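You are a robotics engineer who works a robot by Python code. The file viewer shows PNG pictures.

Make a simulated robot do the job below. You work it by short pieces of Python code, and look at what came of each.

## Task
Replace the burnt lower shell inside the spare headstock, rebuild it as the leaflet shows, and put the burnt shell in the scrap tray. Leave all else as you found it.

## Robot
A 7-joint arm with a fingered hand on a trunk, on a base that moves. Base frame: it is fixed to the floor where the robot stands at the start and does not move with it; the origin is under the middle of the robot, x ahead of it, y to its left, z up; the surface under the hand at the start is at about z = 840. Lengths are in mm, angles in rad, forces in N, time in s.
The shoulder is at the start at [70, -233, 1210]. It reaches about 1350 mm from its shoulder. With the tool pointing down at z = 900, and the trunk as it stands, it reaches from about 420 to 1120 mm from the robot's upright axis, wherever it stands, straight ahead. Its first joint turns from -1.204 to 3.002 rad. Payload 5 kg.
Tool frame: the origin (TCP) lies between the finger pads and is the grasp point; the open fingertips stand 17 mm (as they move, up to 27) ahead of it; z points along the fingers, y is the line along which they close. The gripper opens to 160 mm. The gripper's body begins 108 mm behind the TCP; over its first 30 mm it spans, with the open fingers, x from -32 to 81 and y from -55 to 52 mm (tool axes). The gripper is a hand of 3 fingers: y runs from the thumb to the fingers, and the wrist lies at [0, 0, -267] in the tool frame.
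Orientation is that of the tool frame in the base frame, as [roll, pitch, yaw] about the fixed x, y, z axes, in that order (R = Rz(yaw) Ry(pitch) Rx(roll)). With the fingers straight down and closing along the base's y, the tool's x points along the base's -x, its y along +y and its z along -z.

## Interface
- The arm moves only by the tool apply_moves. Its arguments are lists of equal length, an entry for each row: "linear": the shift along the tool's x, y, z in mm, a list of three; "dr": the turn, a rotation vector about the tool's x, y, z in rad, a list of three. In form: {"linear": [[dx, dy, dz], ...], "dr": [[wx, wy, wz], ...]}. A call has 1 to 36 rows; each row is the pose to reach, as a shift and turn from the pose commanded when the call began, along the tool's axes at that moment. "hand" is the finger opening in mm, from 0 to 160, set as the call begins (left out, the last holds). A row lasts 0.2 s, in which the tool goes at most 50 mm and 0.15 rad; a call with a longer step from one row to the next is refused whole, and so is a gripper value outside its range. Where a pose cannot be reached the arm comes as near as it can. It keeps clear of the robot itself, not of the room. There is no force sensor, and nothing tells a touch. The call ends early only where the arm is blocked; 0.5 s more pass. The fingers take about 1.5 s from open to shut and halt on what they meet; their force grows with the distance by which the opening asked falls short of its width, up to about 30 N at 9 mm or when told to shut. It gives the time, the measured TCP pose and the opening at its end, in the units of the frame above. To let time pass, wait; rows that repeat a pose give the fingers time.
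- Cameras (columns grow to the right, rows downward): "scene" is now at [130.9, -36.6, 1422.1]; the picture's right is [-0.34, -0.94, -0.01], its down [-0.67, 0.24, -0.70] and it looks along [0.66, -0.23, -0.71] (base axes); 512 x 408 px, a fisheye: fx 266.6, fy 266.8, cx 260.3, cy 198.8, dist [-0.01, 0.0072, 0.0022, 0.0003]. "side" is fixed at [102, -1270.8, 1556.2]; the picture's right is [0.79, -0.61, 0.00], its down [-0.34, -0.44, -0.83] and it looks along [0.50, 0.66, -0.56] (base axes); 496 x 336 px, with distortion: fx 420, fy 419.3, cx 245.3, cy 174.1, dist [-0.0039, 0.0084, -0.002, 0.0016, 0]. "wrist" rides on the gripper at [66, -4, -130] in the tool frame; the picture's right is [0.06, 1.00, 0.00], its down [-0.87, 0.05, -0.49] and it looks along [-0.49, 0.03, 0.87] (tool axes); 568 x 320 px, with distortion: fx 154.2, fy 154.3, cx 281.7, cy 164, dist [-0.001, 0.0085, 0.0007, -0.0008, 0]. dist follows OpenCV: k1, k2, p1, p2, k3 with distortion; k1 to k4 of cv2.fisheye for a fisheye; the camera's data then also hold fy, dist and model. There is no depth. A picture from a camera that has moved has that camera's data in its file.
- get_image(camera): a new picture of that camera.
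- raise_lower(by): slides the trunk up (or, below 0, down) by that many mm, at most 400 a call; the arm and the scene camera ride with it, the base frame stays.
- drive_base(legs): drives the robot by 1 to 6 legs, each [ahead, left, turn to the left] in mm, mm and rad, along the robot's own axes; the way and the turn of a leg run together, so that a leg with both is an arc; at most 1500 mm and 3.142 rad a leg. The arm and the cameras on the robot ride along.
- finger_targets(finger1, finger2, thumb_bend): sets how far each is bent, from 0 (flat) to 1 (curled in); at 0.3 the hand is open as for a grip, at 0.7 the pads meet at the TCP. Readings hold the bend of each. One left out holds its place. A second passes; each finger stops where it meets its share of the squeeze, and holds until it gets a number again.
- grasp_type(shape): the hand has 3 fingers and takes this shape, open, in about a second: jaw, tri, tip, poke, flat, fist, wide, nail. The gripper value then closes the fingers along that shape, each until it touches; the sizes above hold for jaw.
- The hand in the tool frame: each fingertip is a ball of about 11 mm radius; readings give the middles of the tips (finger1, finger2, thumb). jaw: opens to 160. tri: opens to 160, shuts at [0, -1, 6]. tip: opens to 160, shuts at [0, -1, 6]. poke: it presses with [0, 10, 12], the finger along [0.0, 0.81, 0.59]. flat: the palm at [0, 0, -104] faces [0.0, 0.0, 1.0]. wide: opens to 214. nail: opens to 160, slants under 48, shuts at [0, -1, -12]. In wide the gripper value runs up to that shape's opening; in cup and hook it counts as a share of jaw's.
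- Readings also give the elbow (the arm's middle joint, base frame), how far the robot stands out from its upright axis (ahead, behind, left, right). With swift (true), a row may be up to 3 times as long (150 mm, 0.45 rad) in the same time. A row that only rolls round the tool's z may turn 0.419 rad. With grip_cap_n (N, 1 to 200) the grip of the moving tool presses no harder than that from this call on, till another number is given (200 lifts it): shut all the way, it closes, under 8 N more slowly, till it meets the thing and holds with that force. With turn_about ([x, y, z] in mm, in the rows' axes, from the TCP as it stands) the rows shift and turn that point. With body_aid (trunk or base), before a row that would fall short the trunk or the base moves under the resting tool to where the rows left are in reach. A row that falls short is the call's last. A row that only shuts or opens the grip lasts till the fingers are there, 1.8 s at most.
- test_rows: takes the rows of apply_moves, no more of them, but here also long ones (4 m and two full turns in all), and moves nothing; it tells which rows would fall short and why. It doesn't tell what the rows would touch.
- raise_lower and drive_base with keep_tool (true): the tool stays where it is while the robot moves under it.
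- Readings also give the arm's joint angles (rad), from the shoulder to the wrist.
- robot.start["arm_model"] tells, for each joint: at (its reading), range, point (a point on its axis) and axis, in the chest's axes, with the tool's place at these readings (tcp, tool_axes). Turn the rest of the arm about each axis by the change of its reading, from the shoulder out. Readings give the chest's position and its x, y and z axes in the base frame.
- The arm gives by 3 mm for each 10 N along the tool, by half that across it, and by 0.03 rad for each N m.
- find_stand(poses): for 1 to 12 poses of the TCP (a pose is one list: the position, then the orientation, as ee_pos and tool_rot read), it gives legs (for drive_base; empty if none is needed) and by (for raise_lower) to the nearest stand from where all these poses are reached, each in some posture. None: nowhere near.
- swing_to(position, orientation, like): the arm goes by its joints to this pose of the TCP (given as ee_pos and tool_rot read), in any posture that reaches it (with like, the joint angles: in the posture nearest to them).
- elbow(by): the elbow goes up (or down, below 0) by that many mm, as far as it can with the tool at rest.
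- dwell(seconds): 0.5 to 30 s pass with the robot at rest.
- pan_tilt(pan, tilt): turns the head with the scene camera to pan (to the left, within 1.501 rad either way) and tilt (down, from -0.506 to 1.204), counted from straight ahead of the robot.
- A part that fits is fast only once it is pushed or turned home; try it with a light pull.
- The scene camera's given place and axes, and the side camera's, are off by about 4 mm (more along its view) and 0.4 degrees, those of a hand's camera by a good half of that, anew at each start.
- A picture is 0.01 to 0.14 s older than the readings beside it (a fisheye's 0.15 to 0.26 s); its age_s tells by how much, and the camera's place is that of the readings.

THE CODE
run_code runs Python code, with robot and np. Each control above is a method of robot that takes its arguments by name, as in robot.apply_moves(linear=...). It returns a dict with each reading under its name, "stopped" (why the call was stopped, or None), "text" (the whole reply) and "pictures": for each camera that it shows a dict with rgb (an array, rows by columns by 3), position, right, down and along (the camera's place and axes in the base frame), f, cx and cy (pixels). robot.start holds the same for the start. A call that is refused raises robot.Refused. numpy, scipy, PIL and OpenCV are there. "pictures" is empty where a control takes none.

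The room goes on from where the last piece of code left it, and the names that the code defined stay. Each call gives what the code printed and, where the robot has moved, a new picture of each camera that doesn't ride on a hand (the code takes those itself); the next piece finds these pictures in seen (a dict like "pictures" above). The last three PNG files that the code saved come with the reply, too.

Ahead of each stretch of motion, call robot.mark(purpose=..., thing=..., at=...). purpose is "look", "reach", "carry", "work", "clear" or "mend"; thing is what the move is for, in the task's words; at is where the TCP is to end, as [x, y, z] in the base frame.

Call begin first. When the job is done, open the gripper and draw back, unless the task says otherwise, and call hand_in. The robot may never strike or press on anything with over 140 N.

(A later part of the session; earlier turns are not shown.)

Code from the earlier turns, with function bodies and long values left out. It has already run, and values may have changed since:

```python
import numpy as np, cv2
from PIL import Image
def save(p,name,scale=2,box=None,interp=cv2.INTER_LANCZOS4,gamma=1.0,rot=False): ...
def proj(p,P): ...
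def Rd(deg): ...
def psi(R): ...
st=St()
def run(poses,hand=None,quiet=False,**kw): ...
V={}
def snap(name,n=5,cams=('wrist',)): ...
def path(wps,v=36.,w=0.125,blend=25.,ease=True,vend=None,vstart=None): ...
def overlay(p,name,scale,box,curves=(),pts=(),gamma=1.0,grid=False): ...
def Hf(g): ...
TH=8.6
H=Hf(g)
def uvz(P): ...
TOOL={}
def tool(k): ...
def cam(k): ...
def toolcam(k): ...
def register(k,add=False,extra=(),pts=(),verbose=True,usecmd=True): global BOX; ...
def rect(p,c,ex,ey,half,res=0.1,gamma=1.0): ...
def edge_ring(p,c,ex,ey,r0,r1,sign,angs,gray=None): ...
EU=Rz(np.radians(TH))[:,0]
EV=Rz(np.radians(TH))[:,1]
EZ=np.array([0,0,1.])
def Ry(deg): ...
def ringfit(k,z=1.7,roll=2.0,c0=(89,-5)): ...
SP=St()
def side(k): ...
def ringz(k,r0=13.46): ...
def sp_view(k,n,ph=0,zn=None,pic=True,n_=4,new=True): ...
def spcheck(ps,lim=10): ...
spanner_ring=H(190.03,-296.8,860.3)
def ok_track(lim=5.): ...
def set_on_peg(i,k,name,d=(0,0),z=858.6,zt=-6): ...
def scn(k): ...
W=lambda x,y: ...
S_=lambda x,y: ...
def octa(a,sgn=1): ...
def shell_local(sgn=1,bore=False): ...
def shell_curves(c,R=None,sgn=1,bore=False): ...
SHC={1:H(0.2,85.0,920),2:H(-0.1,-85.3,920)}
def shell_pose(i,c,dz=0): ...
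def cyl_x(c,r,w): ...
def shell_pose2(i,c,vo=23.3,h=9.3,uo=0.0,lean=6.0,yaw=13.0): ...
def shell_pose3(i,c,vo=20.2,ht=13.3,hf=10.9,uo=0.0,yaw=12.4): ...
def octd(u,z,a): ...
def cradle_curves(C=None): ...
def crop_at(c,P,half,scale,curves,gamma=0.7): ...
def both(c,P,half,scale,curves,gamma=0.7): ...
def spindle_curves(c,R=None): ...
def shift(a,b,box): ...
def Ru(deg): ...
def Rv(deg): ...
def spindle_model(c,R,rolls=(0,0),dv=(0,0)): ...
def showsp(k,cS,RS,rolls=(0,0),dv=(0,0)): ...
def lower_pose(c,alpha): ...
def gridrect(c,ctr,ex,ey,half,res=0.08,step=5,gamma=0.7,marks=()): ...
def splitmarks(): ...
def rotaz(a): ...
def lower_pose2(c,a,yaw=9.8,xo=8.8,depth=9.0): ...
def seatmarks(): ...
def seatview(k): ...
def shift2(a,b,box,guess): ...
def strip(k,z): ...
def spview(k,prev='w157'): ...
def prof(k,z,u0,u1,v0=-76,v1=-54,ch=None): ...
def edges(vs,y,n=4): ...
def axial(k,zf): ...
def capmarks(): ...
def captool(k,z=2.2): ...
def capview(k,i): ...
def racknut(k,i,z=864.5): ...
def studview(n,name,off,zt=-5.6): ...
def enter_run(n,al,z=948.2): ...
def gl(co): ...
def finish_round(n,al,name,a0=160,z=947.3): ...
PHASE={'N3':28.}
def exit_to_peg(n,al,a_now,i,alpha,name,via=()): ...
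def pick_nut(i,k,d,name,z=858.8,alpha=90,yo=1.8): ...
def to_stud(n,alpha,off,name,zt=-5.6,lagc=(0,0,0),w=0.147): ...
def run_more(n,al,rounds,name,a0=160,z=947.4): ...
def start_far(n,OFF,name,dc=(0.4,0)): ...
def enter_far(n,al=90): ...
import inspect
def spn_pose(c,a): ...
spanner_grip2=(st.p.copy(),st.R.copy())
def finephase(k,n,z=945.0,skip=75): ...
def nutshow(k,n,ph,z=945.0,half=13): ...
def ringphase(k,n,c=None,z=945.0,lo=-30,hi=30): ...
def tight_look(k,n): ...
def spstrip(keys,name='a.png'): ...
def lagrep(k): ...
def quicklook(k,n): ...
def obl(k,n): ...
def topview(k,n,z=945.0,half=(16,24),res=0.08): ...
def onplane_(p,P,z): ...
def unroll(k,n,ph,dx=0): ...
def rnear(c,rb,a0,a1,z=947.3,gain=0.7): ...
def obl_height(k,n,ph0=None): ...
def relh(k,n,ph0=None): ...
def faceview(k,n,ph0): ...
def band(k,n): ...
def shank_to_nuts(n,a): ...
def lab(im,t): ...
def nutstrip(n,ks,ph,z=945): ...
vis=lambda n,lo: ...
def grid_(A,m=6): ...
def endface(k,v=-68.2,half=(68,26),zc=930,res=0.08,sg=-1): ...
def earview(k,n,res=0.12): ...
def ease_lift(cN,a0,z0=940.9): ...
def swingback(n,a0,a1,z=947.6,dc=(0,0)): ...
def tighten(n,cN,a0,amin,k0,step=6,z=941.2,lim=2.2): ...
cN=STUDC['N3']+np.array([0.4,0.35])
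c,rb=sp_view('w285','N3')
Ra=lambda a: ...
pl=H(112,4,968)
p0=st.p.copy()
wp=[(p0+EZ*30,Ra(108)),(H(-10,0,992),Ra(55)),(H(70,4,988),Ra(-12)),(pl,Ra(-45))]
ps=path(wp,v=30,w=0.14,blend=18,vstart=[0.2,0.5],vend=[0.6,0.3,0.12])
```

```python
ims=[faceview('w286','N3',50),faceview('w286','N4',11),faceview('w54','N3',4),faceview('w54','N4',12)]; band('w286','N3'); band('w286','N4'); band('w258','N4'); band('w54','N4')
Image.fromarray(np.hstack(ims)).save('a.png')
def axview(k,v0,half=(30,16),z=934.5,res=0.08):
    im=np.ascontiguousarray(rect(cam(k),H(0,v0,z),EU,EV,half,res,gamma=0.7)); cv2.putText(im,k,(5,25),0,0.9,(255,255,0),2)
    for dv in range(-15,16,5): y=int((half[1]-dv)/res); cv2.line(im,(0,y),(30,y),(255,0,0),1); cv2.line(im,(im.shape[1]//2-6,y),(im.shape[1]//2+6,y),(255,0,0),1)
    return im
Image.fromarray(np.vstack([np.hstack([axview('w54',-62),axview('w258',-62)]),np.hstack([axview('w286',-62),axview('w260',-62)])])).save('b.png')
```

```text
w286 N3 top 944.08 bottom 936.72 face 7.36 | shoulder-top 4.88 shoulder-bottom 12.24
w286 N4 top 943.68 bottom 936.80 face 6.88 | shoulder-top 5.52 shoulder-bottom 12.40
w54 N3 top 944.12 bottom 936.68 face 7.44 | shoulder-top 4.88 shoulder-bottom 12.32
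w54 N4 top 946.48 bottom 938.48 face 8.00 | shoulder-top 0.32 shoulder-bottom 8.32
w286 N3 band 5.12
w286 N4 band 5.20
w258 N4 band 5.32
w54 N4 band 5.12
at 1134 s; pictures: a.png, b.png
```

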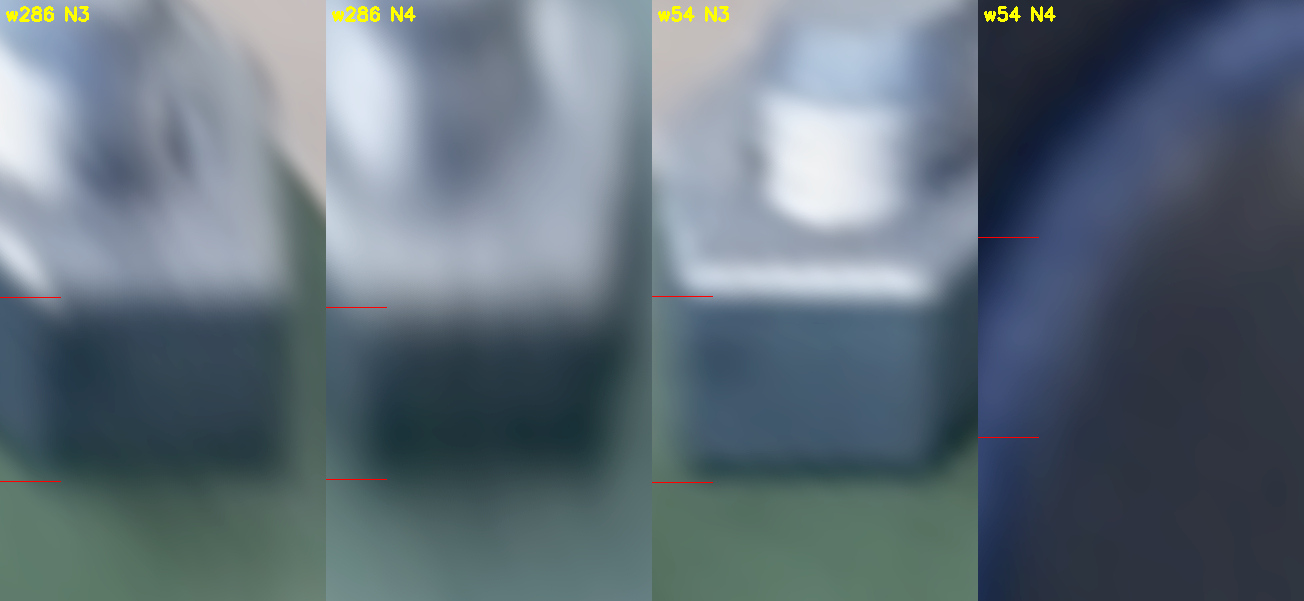

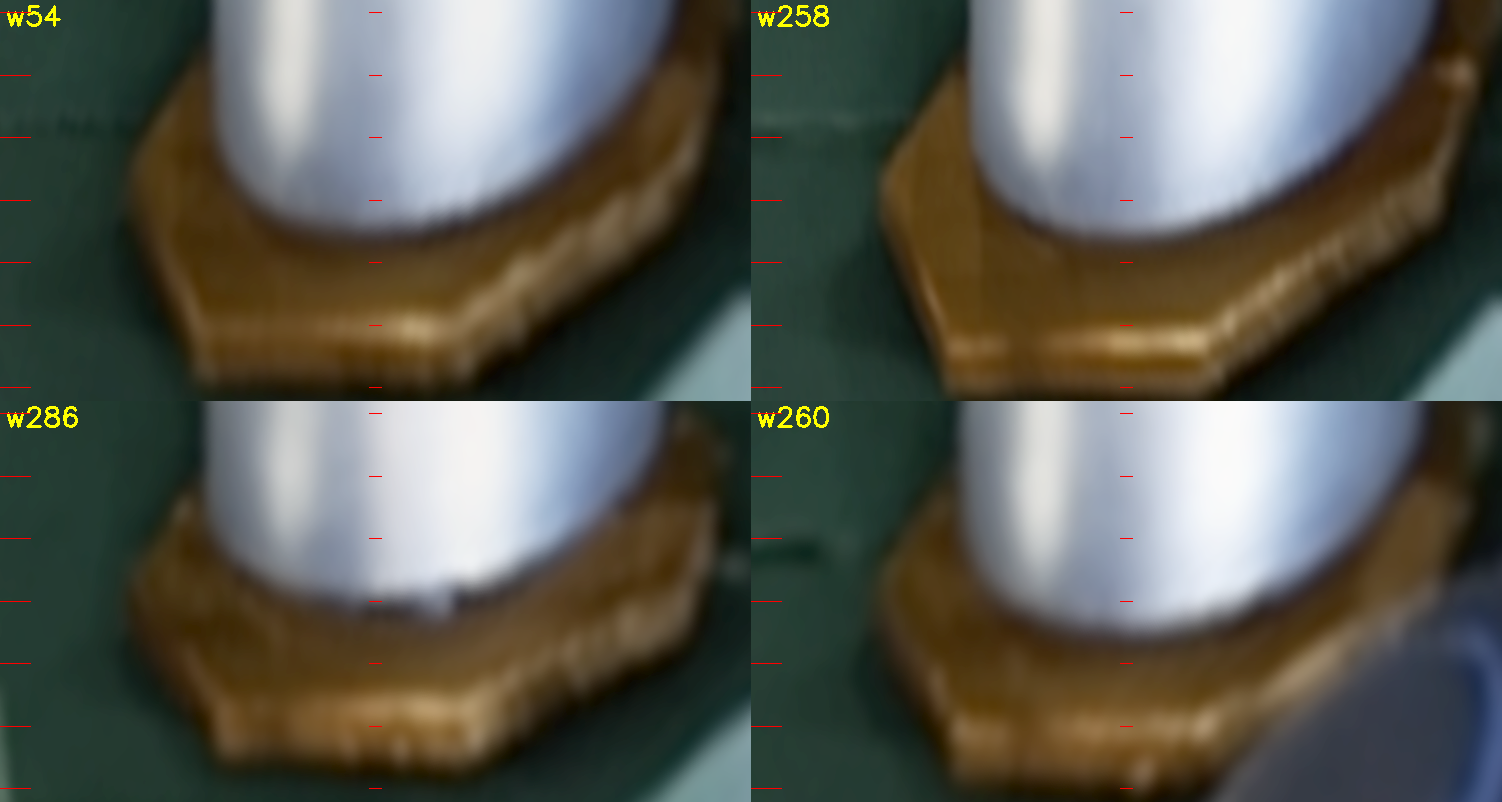

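```python
def sideshift(k1,k2,box):
    x0,y0,x1,y1=box
    a=V[k1]['rgb'].astype(np.float32).mean(2); b=V[k2]['rgb'].astype(np.float32).mean(2)
    M=np.eye(2,3,dtype=np.float32); mask=np.zeros(a.shape,np.uint8); mask[y0:y1,x0:x1]=255
    cc,M=cv2.findTransformECC(a,b,M,cv2.MOTION_TRANSLATION,(3,100,1e-6),mask,1); return M[:,2].round(2),round(cc,3)
sc_=side('w286') if False else V['w286_side']
print('px per mm along v at the wood',proj(sc_,H(0,-229,915))-proj(sc_,H(0,-230,915)),'along z',proj(sc_,H(0,-230,916))-proj(sc_,H(0,-230,915)))
for k in ('w237b','w246','w253','w260','w263','w266','w271','w272','w276','w277','w280','w285','w286'):
    print(k,'wood',sideshift('w5_side',k+'_side',(215,203,256,246)),'base',sideshift('w5_side',k+'_side',(165,226,212,250)))
```

```text
px per mm along v at the wood [[-0.31 -0.2 ]] along z [[-0.01 -0.33]]
w237b wood (array([-1.16, -0.2 ], dtype=float32), 0.991) base (array([-0.06, -0.01], dtype=float32), 0.978)
w246 wood (array([-1.14, -0.06], dtype=float32), 0.964) base (array([0.18, 0.01], dtype=float32), 0.982)
w253 wood (array([-0.83,  0.31], dtype=float32), 0.96) base (array([0.18, 0.01], dtype=float32), 0.972)
w260 wood (array([-0.43, -0.03], dtype=float32), 0.99) base (array([0.07, 0.04], dtype=float32), 0.991)
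w263 wood (array([-0.53, -0.06], dtype=float32), 0.991) base (array([-0.06, -0.01], dtype=float32), 0.976)
w266 wood (array([-1.  , -0.28], dtype=float32), 0.991) base (array([-0.1 , -0.03], dtype=float32), 0.972)
w271 wood (array([-1.  , -0.28], dtype=float32), 0.991) base (array([-0.09, -0.03], dtype=float32), 0.973)
w272 wood (array([-1.01, -0.27], dtype=float32), 0.991) base (array([ 0.09, -0.09], dtype=float32), 0.98)
w276 wood (array([-1.08, -0.25], dtype=float32), 0.991) base (array([-0.09, -0.  ], dtype=float32), 0.976)
w277 wood (array([-1.04, -0.28], dtype=float32), 0.991) base (array([-0.08, -0.  ], dtype=float32), 0.975)
w280 wood (array([-1.03, -0.27], dtype=float32), 0.992) base (array([-0.12, -0.02], dtype=float32), 0.97)
w285 wood (array([-1.08, -0.23], dtype=float32), 0.991) base (array([-0.11, -0.02], dtype=float32), 0.972)
w286 wood (array([-1.01, -0.22], dtype=float32), 0.987) base (array([0.09, 0.02], dtype=float32), 0.987)
at 1134 s; pictures: none, as the robot has not moved
```

```python
def axv(k,v0):
    if k not in TOOL: register(k,verbose=False)
    im=axview(k,v0,half=(24,14),z=934.0,res=0.1); return im
rows=[np.hstack([axv(k,-62) for k in ('w0','w4','w228b','w286')]),np.hstack([axv(k,62) for k in ('w0','w4','w237b','w286')]),np.hstack([axv(k,62) for k in ('w66','w246','w270_3','w284_2')])]
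Image.fromarray(np.vstack(rows)).save('a.png')
for k in ('w0','w4','w228b','w237b','w286','w66','w246','w270_3','w284_2'): print(k,uvz(cam(k)['position']).round())
```

```text
w0 [ -48. -327. 1207.]
w4 [ -67.  -94. 1103.]
w228b [ -27. -153. 1085.]
w237b [ -26.   17. 1084.]
w286 [  62.   52. 1097.]
w66 [ -62.  -62. 1076.]
w246 [  72.  -84. 1075.]
w270_3 [ -60.  -66. 1073.]
w284_2 [ -60.  -71. 1072.]
at 1134 s; pictures: a.png
```

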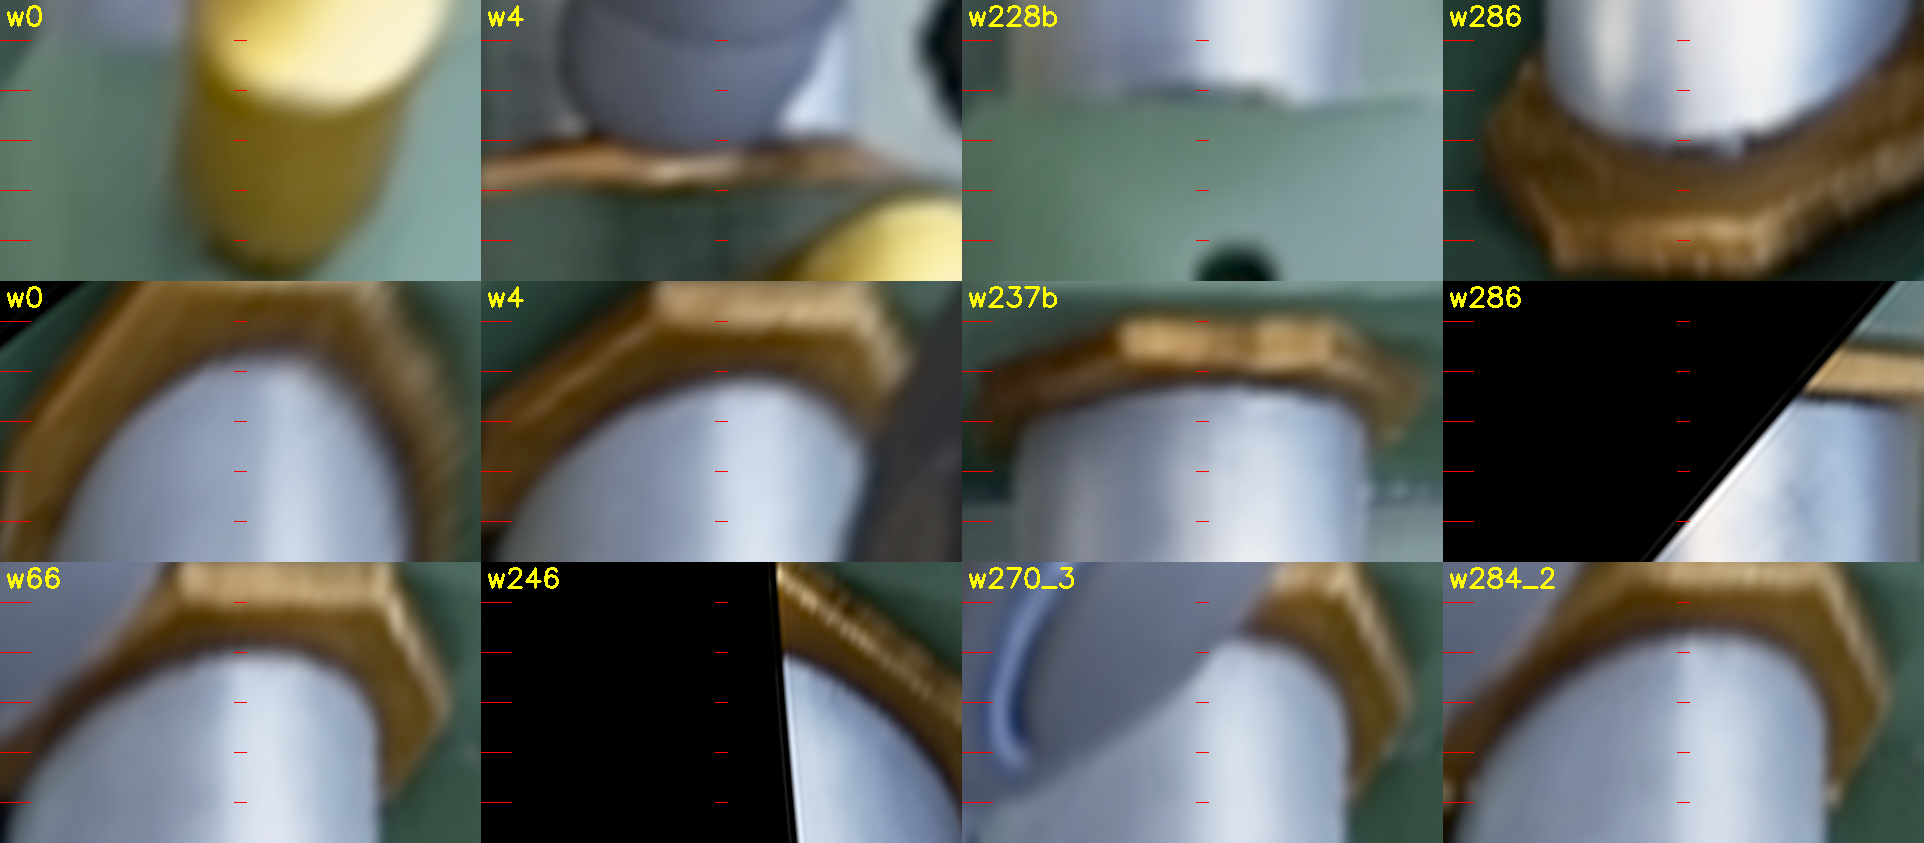

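```python
sc_=side('w286')
for P,nm in ((H(0,-230,915),'wood'),(H(0,140,940),'pulley')):
    print(nm,'v',proj(sc_,P+EV)-proj(sc_,P),'u',proj(sc_,P+EU)-proj(sc_,P),'z',proj(sc_,P+EZ)-proj(sc_,P))
ref=V['w9_side']
for k in ('w3','w5','w15','w19','w70','w71','w183','w184','w185','w186','w187','w188','w207','w211','w218','w220b','w226','w228b','w234','w237b','w238','w243','w246','w248','w250_3','w253','w254','w256','w257_4','w260','w261','w263','w264_0','w264_2','w265_2','w266','w271','w277','w286'):
    o=[]
    for box in ((214,203,256,246),(196,196,218,222),(124,147,152,172),(165,226,212,250)):
        try: o.append(shift(ref,V[k+'_side'],box))
        except Exception as e: o.append((np.zeros(2),0))
    print(k,' | '.join('%5.2f %5.2f (%.2f)'%(*a,b) for a,b in o))
Image.fromarray(np.hstack([cv2.resize(V[k+'_side']['rgb'][140:255,115:262],None,fx=6,fy=6,interpolation=cv2.INTER_LANCZOS4) for k in ('w15','w286')])).save('a.png')
```

```text
wood v [[-0.31 -0.2 ]] u [[ 0.31 -0.21]] z [[-0.01 -0.33]]
pulley v [[-0.21 -0.13]] u [[ 0.3  -0.14]] z [[-0.05 -0.31]]
w3  0.09 -0.06 (1.00) |  0.13 -0.03 (1.00) | -0.15  0.38 (0.81) |  0.04  0.05 (0.99)
w5  0.12 -0.10 (1.00) |  0.20 -0.02 (0.99) | -0.12  0.36 (0.81) | -0.00  0.08 (0.98)
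w15  0.02 -0.15 (0.99) | -0.01 -0.03 (1.00) | -0.25  0.29 (0.77) |  0.24  0.05 (0.99)
w19 -0.00 -0.14 (0.99) | -0.06 -0.02 (1.00) | -0.28  0.30 (0.77) |  0.25  0.05 (0.99)
w70 -0.33 -0.40 (0.99) | -0.19 -0.26 (0.99) | -0.37  0.08 (0.78) |  0.41  0.01 (0.98)
w71 -0.35 -0.41 (0.99) | -0.17 -0.25 (0.99) | -0.41  0.07 (0.78) |  0.40 -0.02 (0.98)
w183  0.00  0.00 (0.00) |  0.00  0.00 (0.00) |  0.00  0.00 (0.00) | -0.38  0.14 (0.93)
w184  0.01 -4.56 (0.83) |  0.67 -6.61 (0.95) | -2.80 -6.81 (0.64) | -0.08  0.05 (0.99)
w185 -1.21 -5.06 (0.81) | -0.24 -5.91 (0.94) | -2.90 -3.37 (0.61) | -0.09  0.02 (0.99)
w186  0.35 -1.71 (0.95) |  0.48 -2.22 (0.97) | -1.47 -0.44 (0.64) |  0.03 -0.03 (0.99)
w187 -0.20 -0.25 (0.99) |  0.18 -0.26 (0.99) | -0.88  0.76 (0.63) |  0.04 -0.04 (0.99)
w188 -0.32 -0.21 (0.99) |  0.05 -0.24 (0.99) | -0.07  0.99 (0.55) | -0.05  0.03 (0.99)
w207 -0.12 -0.32 (0.99) |  0.00 -0.31 (0.99) | -0.48  0.16 (0.77) |  0.63  0.03 (0.96)
w211 -0.12 -0.35 (0.99) | -0.01 -0.28 (0.98) | -0.48  0.16 (0.77) |  0.56  0.05 (0.96)
w218 -1.32 -0.30 (1.00) | -0.80 -0.39 (0.99) | -0.36 -0.04 (0.88) | -0.21  0.17 (0.99)
w220b -1.27 -0.28 (1.00) | -0.79 -0.38 (0.99) | -1.57 -0.44 (0.87) | -0.20  0.16 (0.99)
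w226 -1.20 -0.31 (1.00) | -0.75 -0.27 (0.97) | -0.32 -0.07 (0.78) |  0.03  0.26 (0.98)
w228b -1.14 -0.29 (1.00) | -0.65 -0.28 (0.97) | -0.34 -0.05 (0.78) |  0.02  0.30 (0.98)
w234 -1.15 -0.21 (1.00) | -0.61 -0.29 (0.99) |  0.47  0.15 (0.69) | -0.01  0.06 (0.99)
w237b -1.10 -0.24 (1.00) | -0.53 -0.31 (0.99) |  0.85  0.31 (0.53) | -0.01  0.09 (0.99)
w238 -1.08 -0.42 (0.99) | -0.60 -0.37 (0.99) | -0.39 -0.05 (0.77) |  0.30  0.17 (0.98)
w243 -1.09  0.05 (0.98) | -0.57 -0.26 (0.99) | -0.26 -0.14 (0.77) |  0.37  0.18 (0.97)
w246 -1.12  0.09 (0.98) | -0.58 -0.31 (0.99) | -0.30 -0.11 (0.78) |  0.34  0.15 (0.97)
w248 -1.14  0.17 (0.97) | -0.52 -0.26 (0.99) | -0.31 -0.11 (0.77) |  0.37  0.15 (0.97)
w250_3 -1.30  0.33 (0.96) | -0.66 -0.30 (0.99) | -0.32 -0.12 (0.77) |  0.34  0.13 (0.97)
w253 -0.75  0.50 (0.97) | -0.55 -0.06 (0.99) | -0.14  0.01 (0.78) |  0.38  0.15 (0.97)
w254 -0.74  0.04 (1.00) | -0.34 -0.09 (0.99) | -0.17  0.01 (0.77) |  0.03  0.18 (0.99)
w256 -0.68  0.05 (1.00) | -0.29 -0.08 (0.99) | -0.17  0.00 (0.77) |  0.05  0.17 (0.98)
w257_4 -0.23 -0.02 (0.99) |  0.04 -0.10 (0.99) | -0.09  0.05 (0.77) |  0.08  0.16 (0.98)
w260 -0.33 -0.03 (0.99) | -0.11 -0.06 (0.98) | -0.05  0.01 (0.77) |  0.14  0.18 (0.98)
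w261 -0.39 -0.11 (1.00) | -0.10 -0.16 (0.99) |  0.00  0.00 (0.00) | -0.00  0.08 (0.99)
w263 -0.45 -0.16 (1.00) | -0.12 -0.19 (0.99) |  0.00  0.00 (0.00) | -0.01  0.07 (0.99)
w264_0 -0.79 -0.40 (1.00) | -0.46 -0.42 (0.99) |  0.00  0.00 (0.00) |  0.05  0.05 (0.99)
w264_2 -0.80 -0.39 (1.00) | -0.46 -0.41 (0.99) |  0.00  0.00 (0.00) |  0.04  0.06 (0.99)
w265_2 -0.85 -0.36 (1.00) | -0.54 -0.39 (0.99) |  0.00  0.00 (0.00) |  0.04  0.03 (0.99)
w266 -0.91 -0.30 (1.00) | -0.52 -0.32 (0.99) |  0.00  0.00 (0.00) | -0.05  0.04 (0.99)
w271 -0.92 -0.29 (1.00) | -0.51 -0.32 (0.99) |  0.00  0.00 (0.00) | -0.05  0.04 (0.99)
w277 -0.95 -0.30 (1.00) | -0.66 -0.36 (0.99) |  0.00  0.00 (0.00) | -0.01  0.09 (0.99)
w286 -0.84 -0.19 (0.99) | -0.65 -0.17 (0.98) | -0.31 -0.10 (0.77) |  0.21  0.10 (0.98)
at 1134 s; pictures: a.png
```

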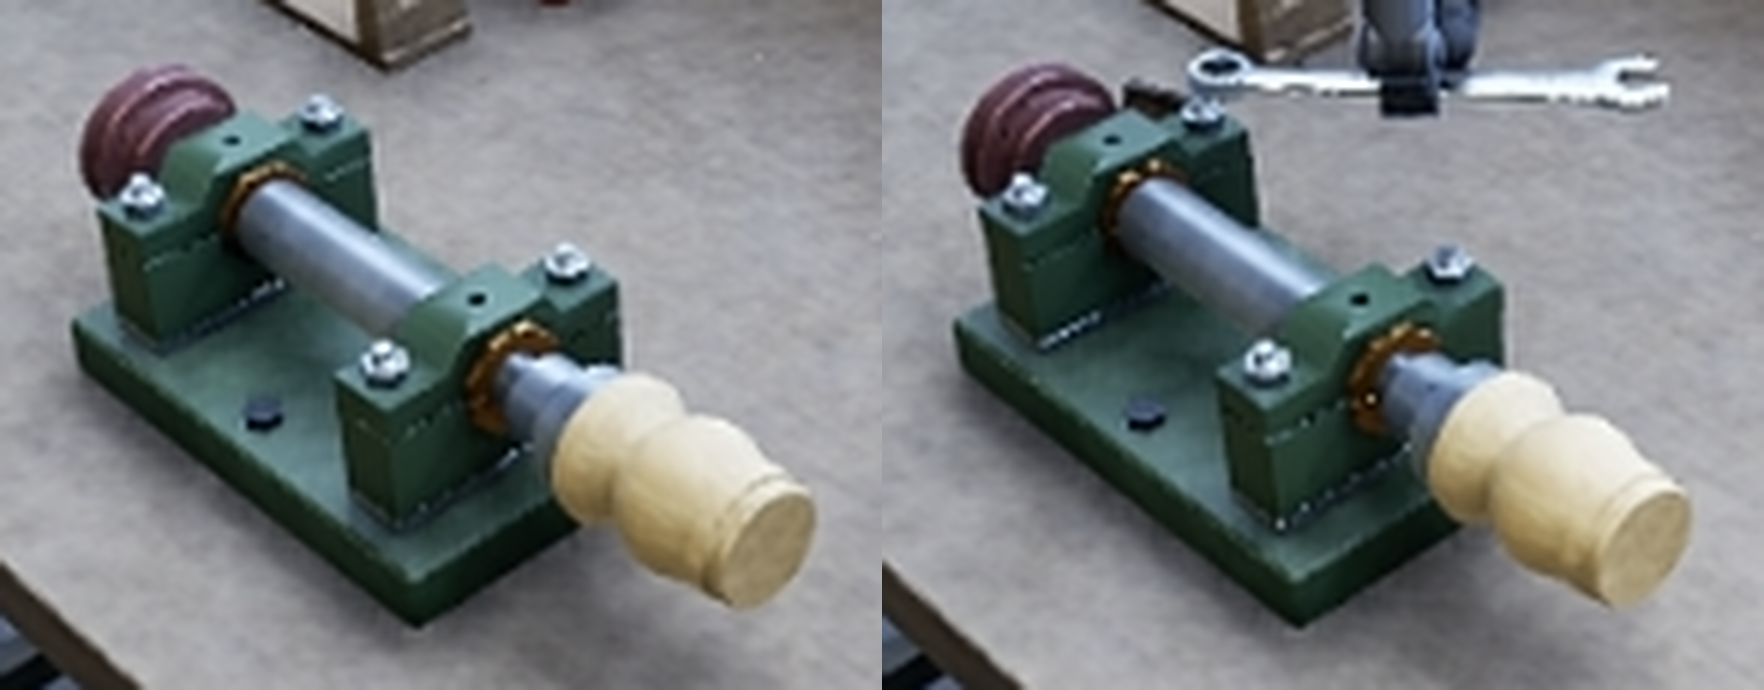

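```python
def spfit(k):
    tc_=toolcam(k); gray=tc_['rgb'].astype(np.float32).mean(2)
    return tc_
ims=[]
for k in ('w240','w243','w286'):
    tc_=toolcam(k)
    ims.append(overlay(tc_,None,12,(255,190,300,245),pts=[(-118,0,z) for z in (-12,-8,-4,0,4)]+[(-70,0,z) for z in (-12,-8,-4,0,4)],gamma=1.0))
Image.fromarray(np.hstack(ims)).save('a.png')
tc_=toolcam('w286'); print(proj(tc_,np.array([(-118,0,z) for z in (-12,-8,-4,0,4)],float)))
print(uvz(spanner_grip2[0]),uvz(tool('w240')[0]),uvz(spanner_ring))
pt,Rt=tool('w13'); print('first seen ring',uvz(onplane_(cam('w13'),pt+Rt@ringfit('w13',z=891+2.4-860.3,roll=0,c0=(90,-2))[0],860.3)))
```

```text
[[274.95 244.26]
 [275.08 241.3 ]
 [275.2  238.45]
 [275.32 235.7 ]
 [275.44 233.03]]
[ 189.89 -385.94  848.9 ] [ 189.46 -385.53  848.67] [ 190.03 -296.8   860.3 ]
first seen ring [ 190.08 -297.14  860.3 ]
at 1134 s; pictures: a.png
```

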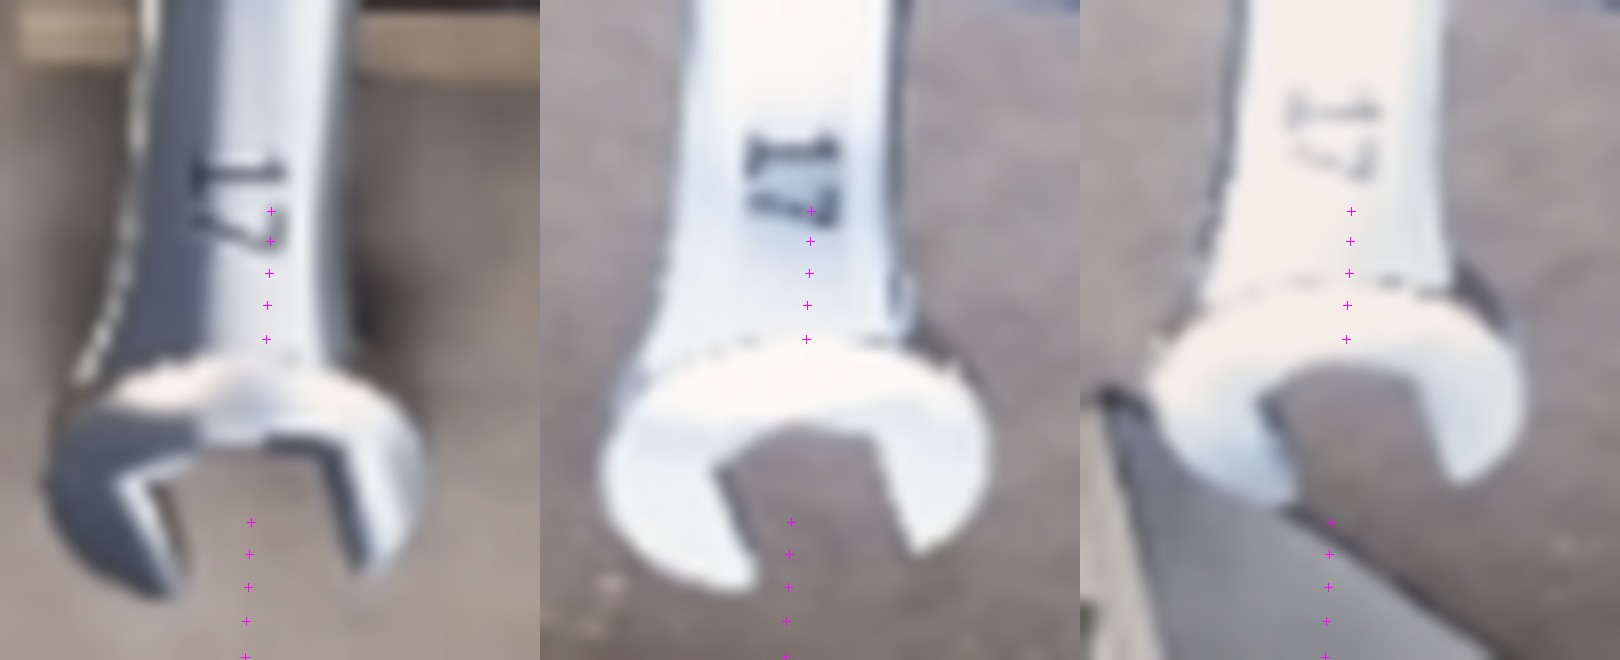

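```python
SP.top=np.array([88.45,-2.44,-11.8]); SP.R=Ry(2.9)
def sp_top(P,a):
    R=Rd(TH+a)@SP.R.T; return np.asarray(P,float)-R@SP.top,R
pr,Rr=sp_top(H(190.0,-296.9,860.3),-92.5); print(uvz(pr))
robot.mark(purpose="carry",thing="spanner",at=list(map(float,pr)))
Ra=lambda a:Rd(TH+a)@SP.R.T
wp=[(H(165,-170,955),Ra(-76)),(pr+EZ*55+EV*25-EU*3,Rr),(pr+EZ*11,Rr)]
ps=path(wp,v=36,w=0.14,blend=30,vstart=[0.3,0.65],vend=[0.6,0.3,0.14,0.05]); spcheck(ps,10); print(len(ps))
r=run(ps)
snap('w287',6); register('w287'); t=ringz('w287'); pt,Rt=tool('w287'); print(t,uvz(pt+Rt@t))
save(V['w287'],'a.png',4,box=(180,0,390,260))
```

```text
[ 188.56 -385.86  852.99]
16
t 1138.3 stop None pos [ 735.1 -807.7  863.7] psi -83.69 err [-0.45  1.33 -0.29] rot mrad [-0.7  2.5  5.7] open 4.2 tips [[14.6, 13.2, -9.8], [-15.0, 13.2, -11.2], [0.7, -18.7, -12.4]] q [ 1.32  0.87 -1.82  0.78 -1.13  0.13  1.43]
w287 matches 218 corr [ 1.15  0.33 -0.27  1.44  0.01  0.71] res px 0.28 actual-cmd [ 1.24  0.33 -1.23] [1.9 3.  6.4]
[ 88.46  -2.4  -12.48] [ 190.77 -296.73  870.95]
at 1138 s; pictures: scene, side, a.png
```

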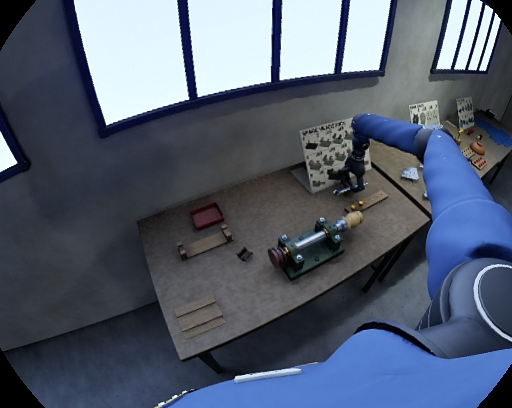

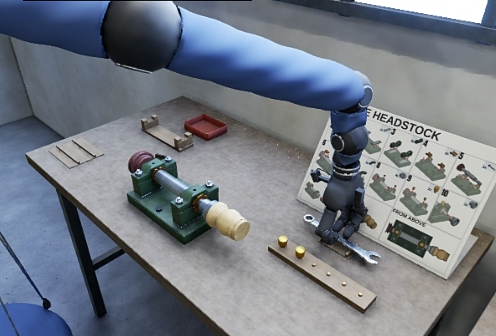

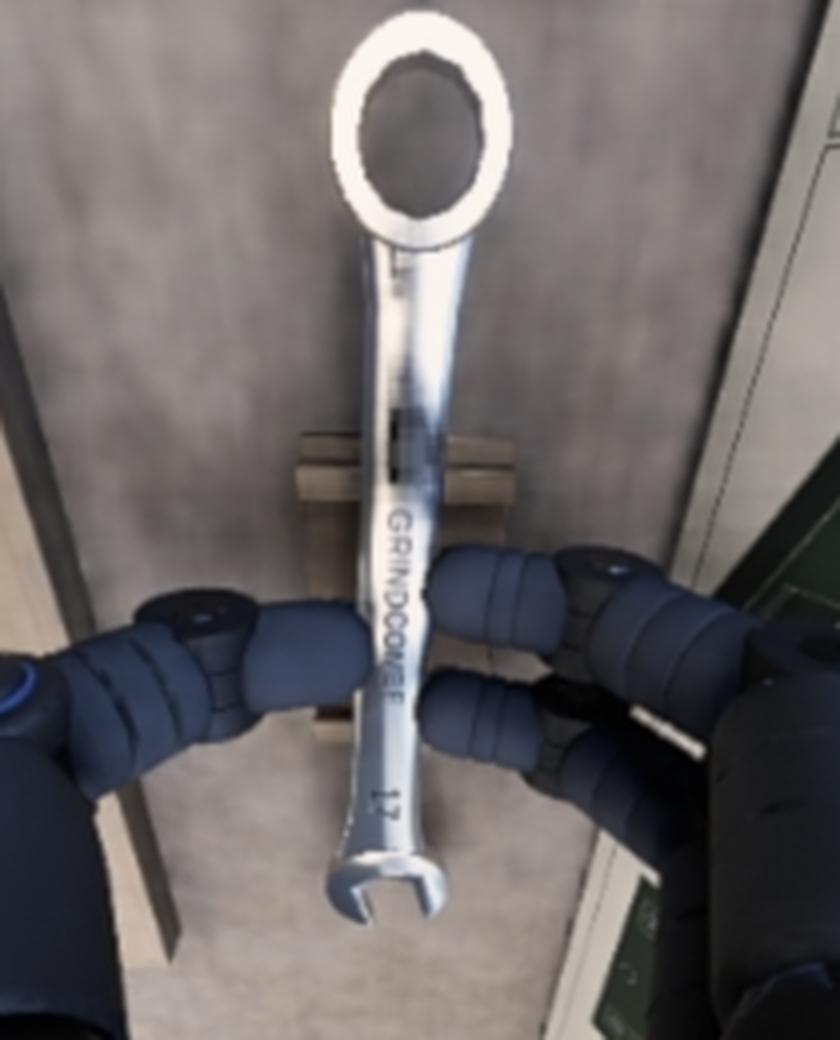

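```python
p=st.p-EU*0.6; R=st.R
r=run([(p-EZ*d,R) for d in (2,5.5,8.5,10.2,10.9)])
snap('w288',4); register('w288',verbose=False); t=ringz('w288'); pt,Rt=tool('w288'); print(t,uvz(pt+Rt@t))
save(V['w288'],'a.png',4,box=(180,0,390,260))
```

```text
t 1139.6 stop None pos [ 736.  -809.5  855.3] psi -83.70 err [ 1.04 -0.38  2.21] rot mrad [-2.9  4.3  5.6] open 4.5 tips [[14.6, 13.2, -9.8], [-15.0, 13.2, -11.2], [0.7, -18.7, -12.4]] q [ 1.31  0.86 -1.82  0.76 -1.12  0.14  1.43]
[ 88.52  -2.37 -11.45] [ 189.8  -297.    860.89]
at 1140 s; pictures: scene, side, a.png
```

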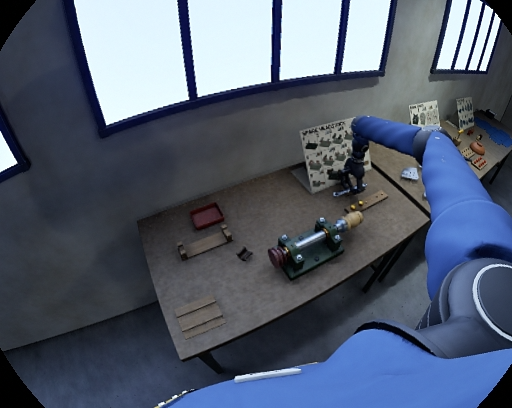

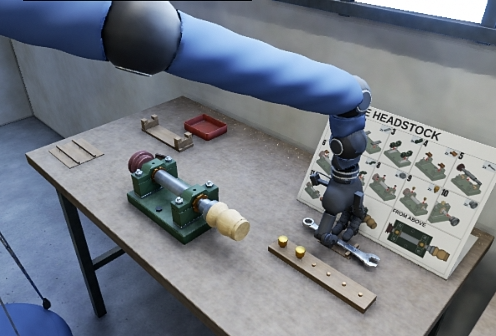

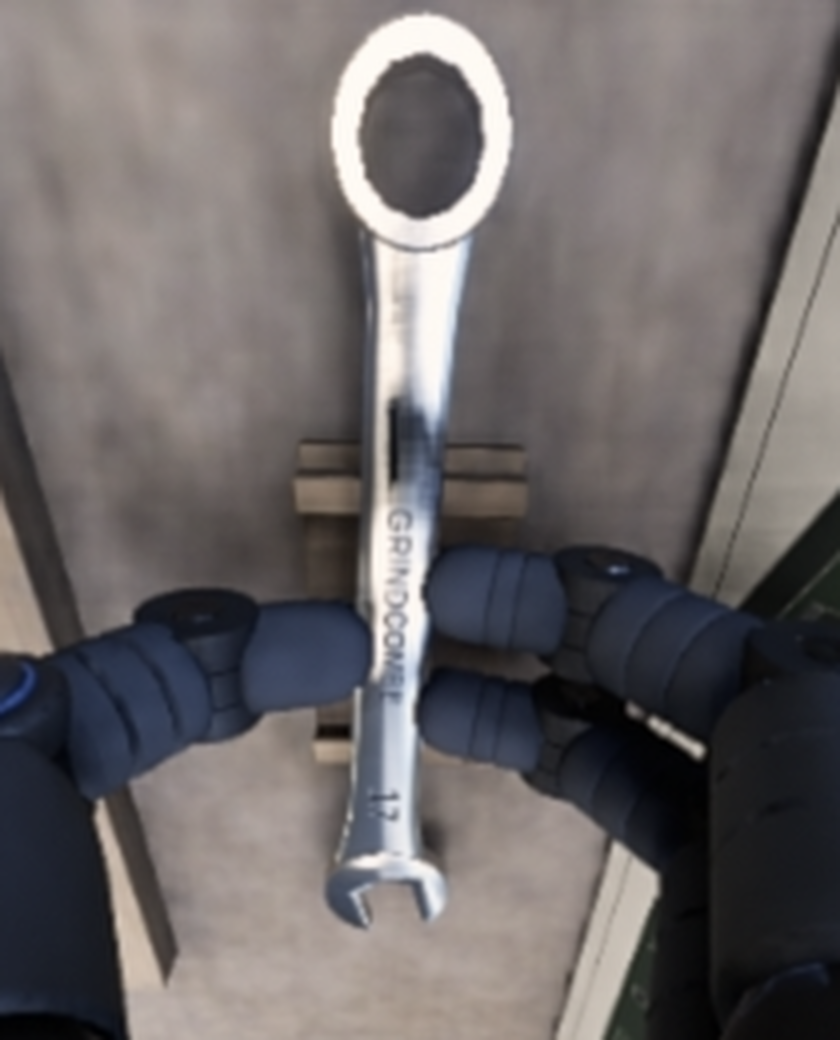

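```python
robot.mark(purpose="clear",thing="spanner",at=list(map(float,st.p+EZ*60)))
p=st.p.copy(); R=st.R
r=run([(p+EZ*0.3,R),(p+EZ*0.6,R),(p+EZ*0.8,R),(p+EZ*1.0,R)],hand=34)
snap('w289',4); register('w289',verbose=False); t=ringz('w289'); pt,Rt=tool('w289'); print(t,uvz(pt+Rt@t))
save(V['w289'],'a.png',4,box=(180,0,390,260))
for k in ['w%d'%i for i in range(1,13)]: print(k,uvz(V[k]['cmd'][0]).round(1),round(psi(V[k]['cmd'][1])-TH,1),V[k]['tips'].round(0).tolist())
Image.fromarray(np.vstack([np.hstack([cv2.resize(V[k]['rgb'][90:230,210:350],None,fx=3.4,fy=3.4,interpolation=cv2.INTER_LANCZOS4) for k in row]) for row in (('w4','w5','w6','w7'),('w8','w9','w10','w11'))])).save('b.png')
```

```text
t 1141.6 stop None pos [ 734.8 -809.4  852.6] psi -83.75 err [-0.16 -0.28 -1.49] rot mrad [-0.8  3.5  4.6] open 33.4 tips [[14.9, 28.3, -10.9], [-14.7, 28.1, -12.3], [-0.2, -29.8, -13.0]] q [ 1.31  0.86 -1.82  0.76 -1.12  0.14  1.43]
[ 88.14  -2.24 -12.3 ] [ 189.36 -296.57  860.82]
w1 [ -88.5 -366.9 1354.7] -8.5 [[15.0, 90.0, 6.0], [-15.0, 90.0, 7.0], [-0.0, -92.0, 4.0]]
w2 [  -0.2 -136.3 1085. ] -0.5 [[15.0, 90.0, 6.0], [-15.0, 90.0, 7.0], [-0.0, -92.0, 4.0]]
w3 [   2.5  -77.  1012. ] -0.5 [[15.0, 42.0, 6.0], [-15.0, 44.0, 6.0], [-0.0, -48.0, 5.0]]
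w4 [  0.9 -90.  971. ] 0.1 [[15.0, 30.0, 6.0], [-15.0, 31.0, 6.0], [-0.0, -32.0, 5.0]]
w5 [  0.9 -90.  971. ] 0.1 [[15.0, 16.0, 6.0], [-15.0, 16.0, 6.0], [-0.0, -15.0, 3.0]]
w6 [  0.9 -90.  979. ] 0.1 [[15.0, 16.0, 6.0], [-15.0, 16.0, 6.0], [-0.0, -15.0, 3.0]]
w7 [  77.  -357.7  912.9] -89.9 [[14.0, 15.0, 6.0], [-15.0, 16.0, 6.0], [-0.0, -15.0, 3.0]]
w8 [  74.7 -355.7  876.9] -89.9 [[14.0, 15.0, 6.0], [-15.0, 16.0, 6.0], [-0.0, -15.0, 3.0]]
w9 [  -3.6   85.1 1008.5] -89.9 [[15.0, 31.0, 7.0], [-15.0, 32.0, 7.0], [-0.0, -32.0, 5.0]]
w10 [ -3.6  86.3 970.2] -89.9 [[15.0, 16.0, 5.0], [-15.0, 19.0, 7.0], [0.0, -13.0, 4.0]]
w11 [  74.8 -305.6  901.4] -89.9 [[14.0, 15.0, 5.0], [-15.0, 19.0, 7.0], [0.0, -13.0, 4.0]]
w12 [  73.5 -303.   879.3] -89.9 [[15.0, 15.0, 7.0], [-15.0, 19.0, 7.0], [0.0, -13.0, 4.0]]
at 1142 s; pictures: scene, side, a.png, b.png
```

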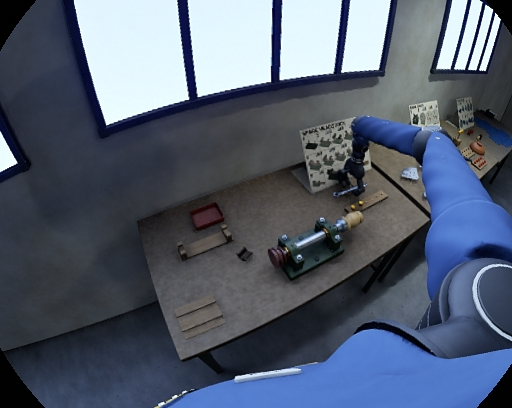

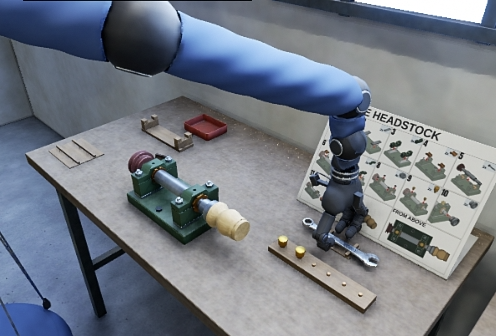

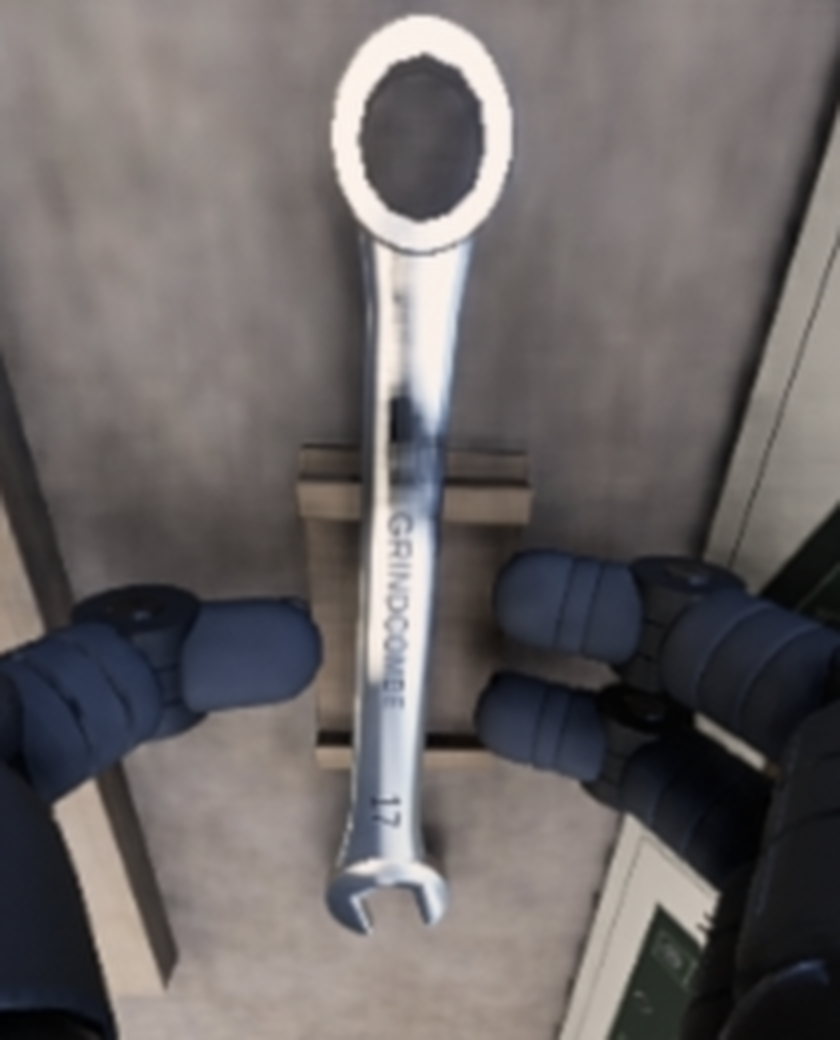

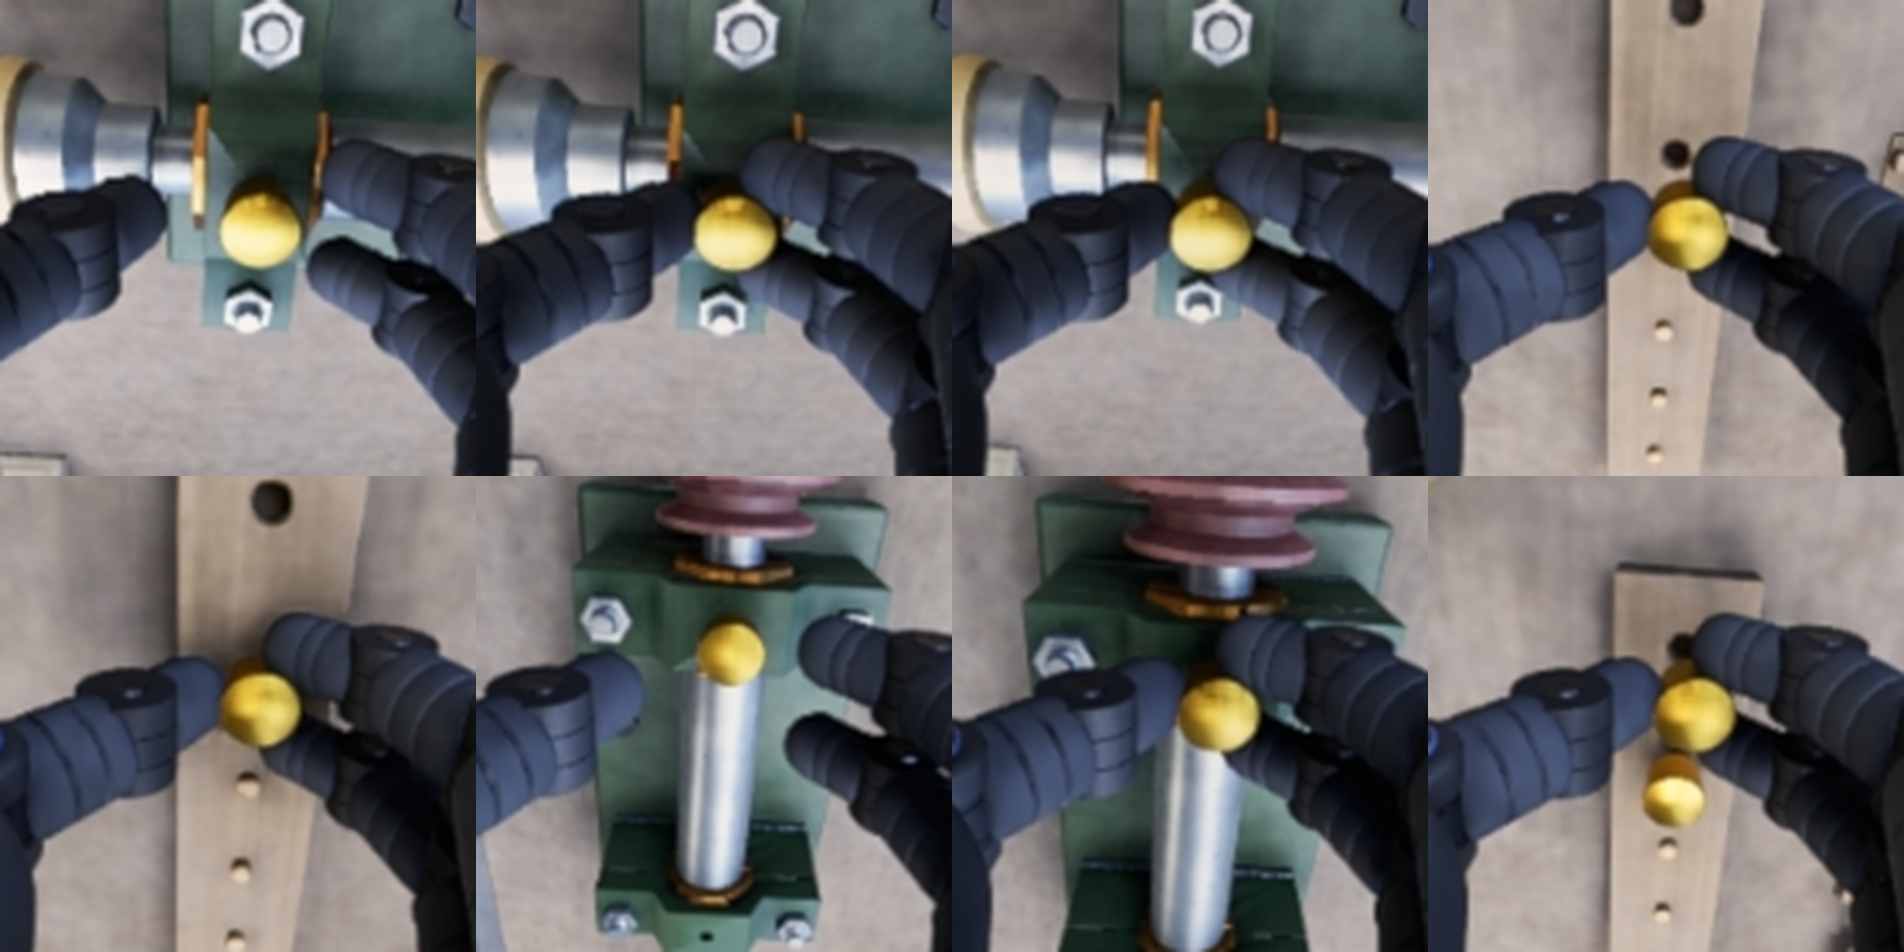

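```python
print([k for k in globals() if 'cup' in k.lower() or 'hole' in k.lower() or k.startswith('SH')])
for nm in ('cupgrip2','cupgrip1','cup2rack','cup1rack'):
    v=globals()[nm]; print(nm,uvz(v[0]).round(1),round(psi(v[1])-TH,1))
print(SHC, [uvz(SHC[i]) for i in (1,2)])
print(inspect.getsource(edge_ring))
save(V['w289_side'] if 'w289_side' in V else V['w286_side'],'a.png',14,box=(262,225,322,275))
sv=V['w7_side']; save(sv,'b.png',12,box=(270,205,330,275))
save(V['w3_side'],'c.png',12,box=(165,160,225,220))
```

```text
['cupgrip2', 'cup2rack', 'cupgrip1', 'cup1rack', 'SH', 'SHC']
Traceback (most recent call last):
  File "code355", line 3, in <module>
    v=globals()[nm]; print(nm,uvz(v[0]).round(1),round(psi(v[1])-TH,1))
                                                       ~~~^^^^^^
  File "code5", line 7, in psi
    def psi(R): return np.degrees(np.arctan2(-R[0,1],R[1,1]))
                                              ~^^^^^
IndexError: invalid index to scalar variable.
at 1142 s; pictures: none, as the robot has not moved
```

```python
for nm in ('cupgrip2','cupgrip1','cup2rack','cup1rack'): print(nm,globals()[nm])
print(SHC, [uvz(SHC[i]) for i in (1,2)])
save(V['w286_side'],'a.png',14,box=(262,225,322,275))
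sv=V['w7_side']; save(sv,'b.png',12,box=(270,195,330,275))
save(V['w3_side'],'c.png',12,box=(165,160,225,220))
```

```text
cupgrip2 [ 506.36 -544.09  971.  ]
cupgrip1 [ 475.89 -370.37  970.2 ]
cup2rack [ 618.48 -795.97  876.85]
cup1rack [ 609.53 -744.07  879.34]
{1: array([ 480.41, -371.01,  920.  ]), 2: array([ 505.23, -539.49,  920.  ])} [array([  0.8,  85. , 920. ]), array([  0.5, -85.3, 920. ])]
at 1142 s; pictures: a.png, b.png, c.png
```

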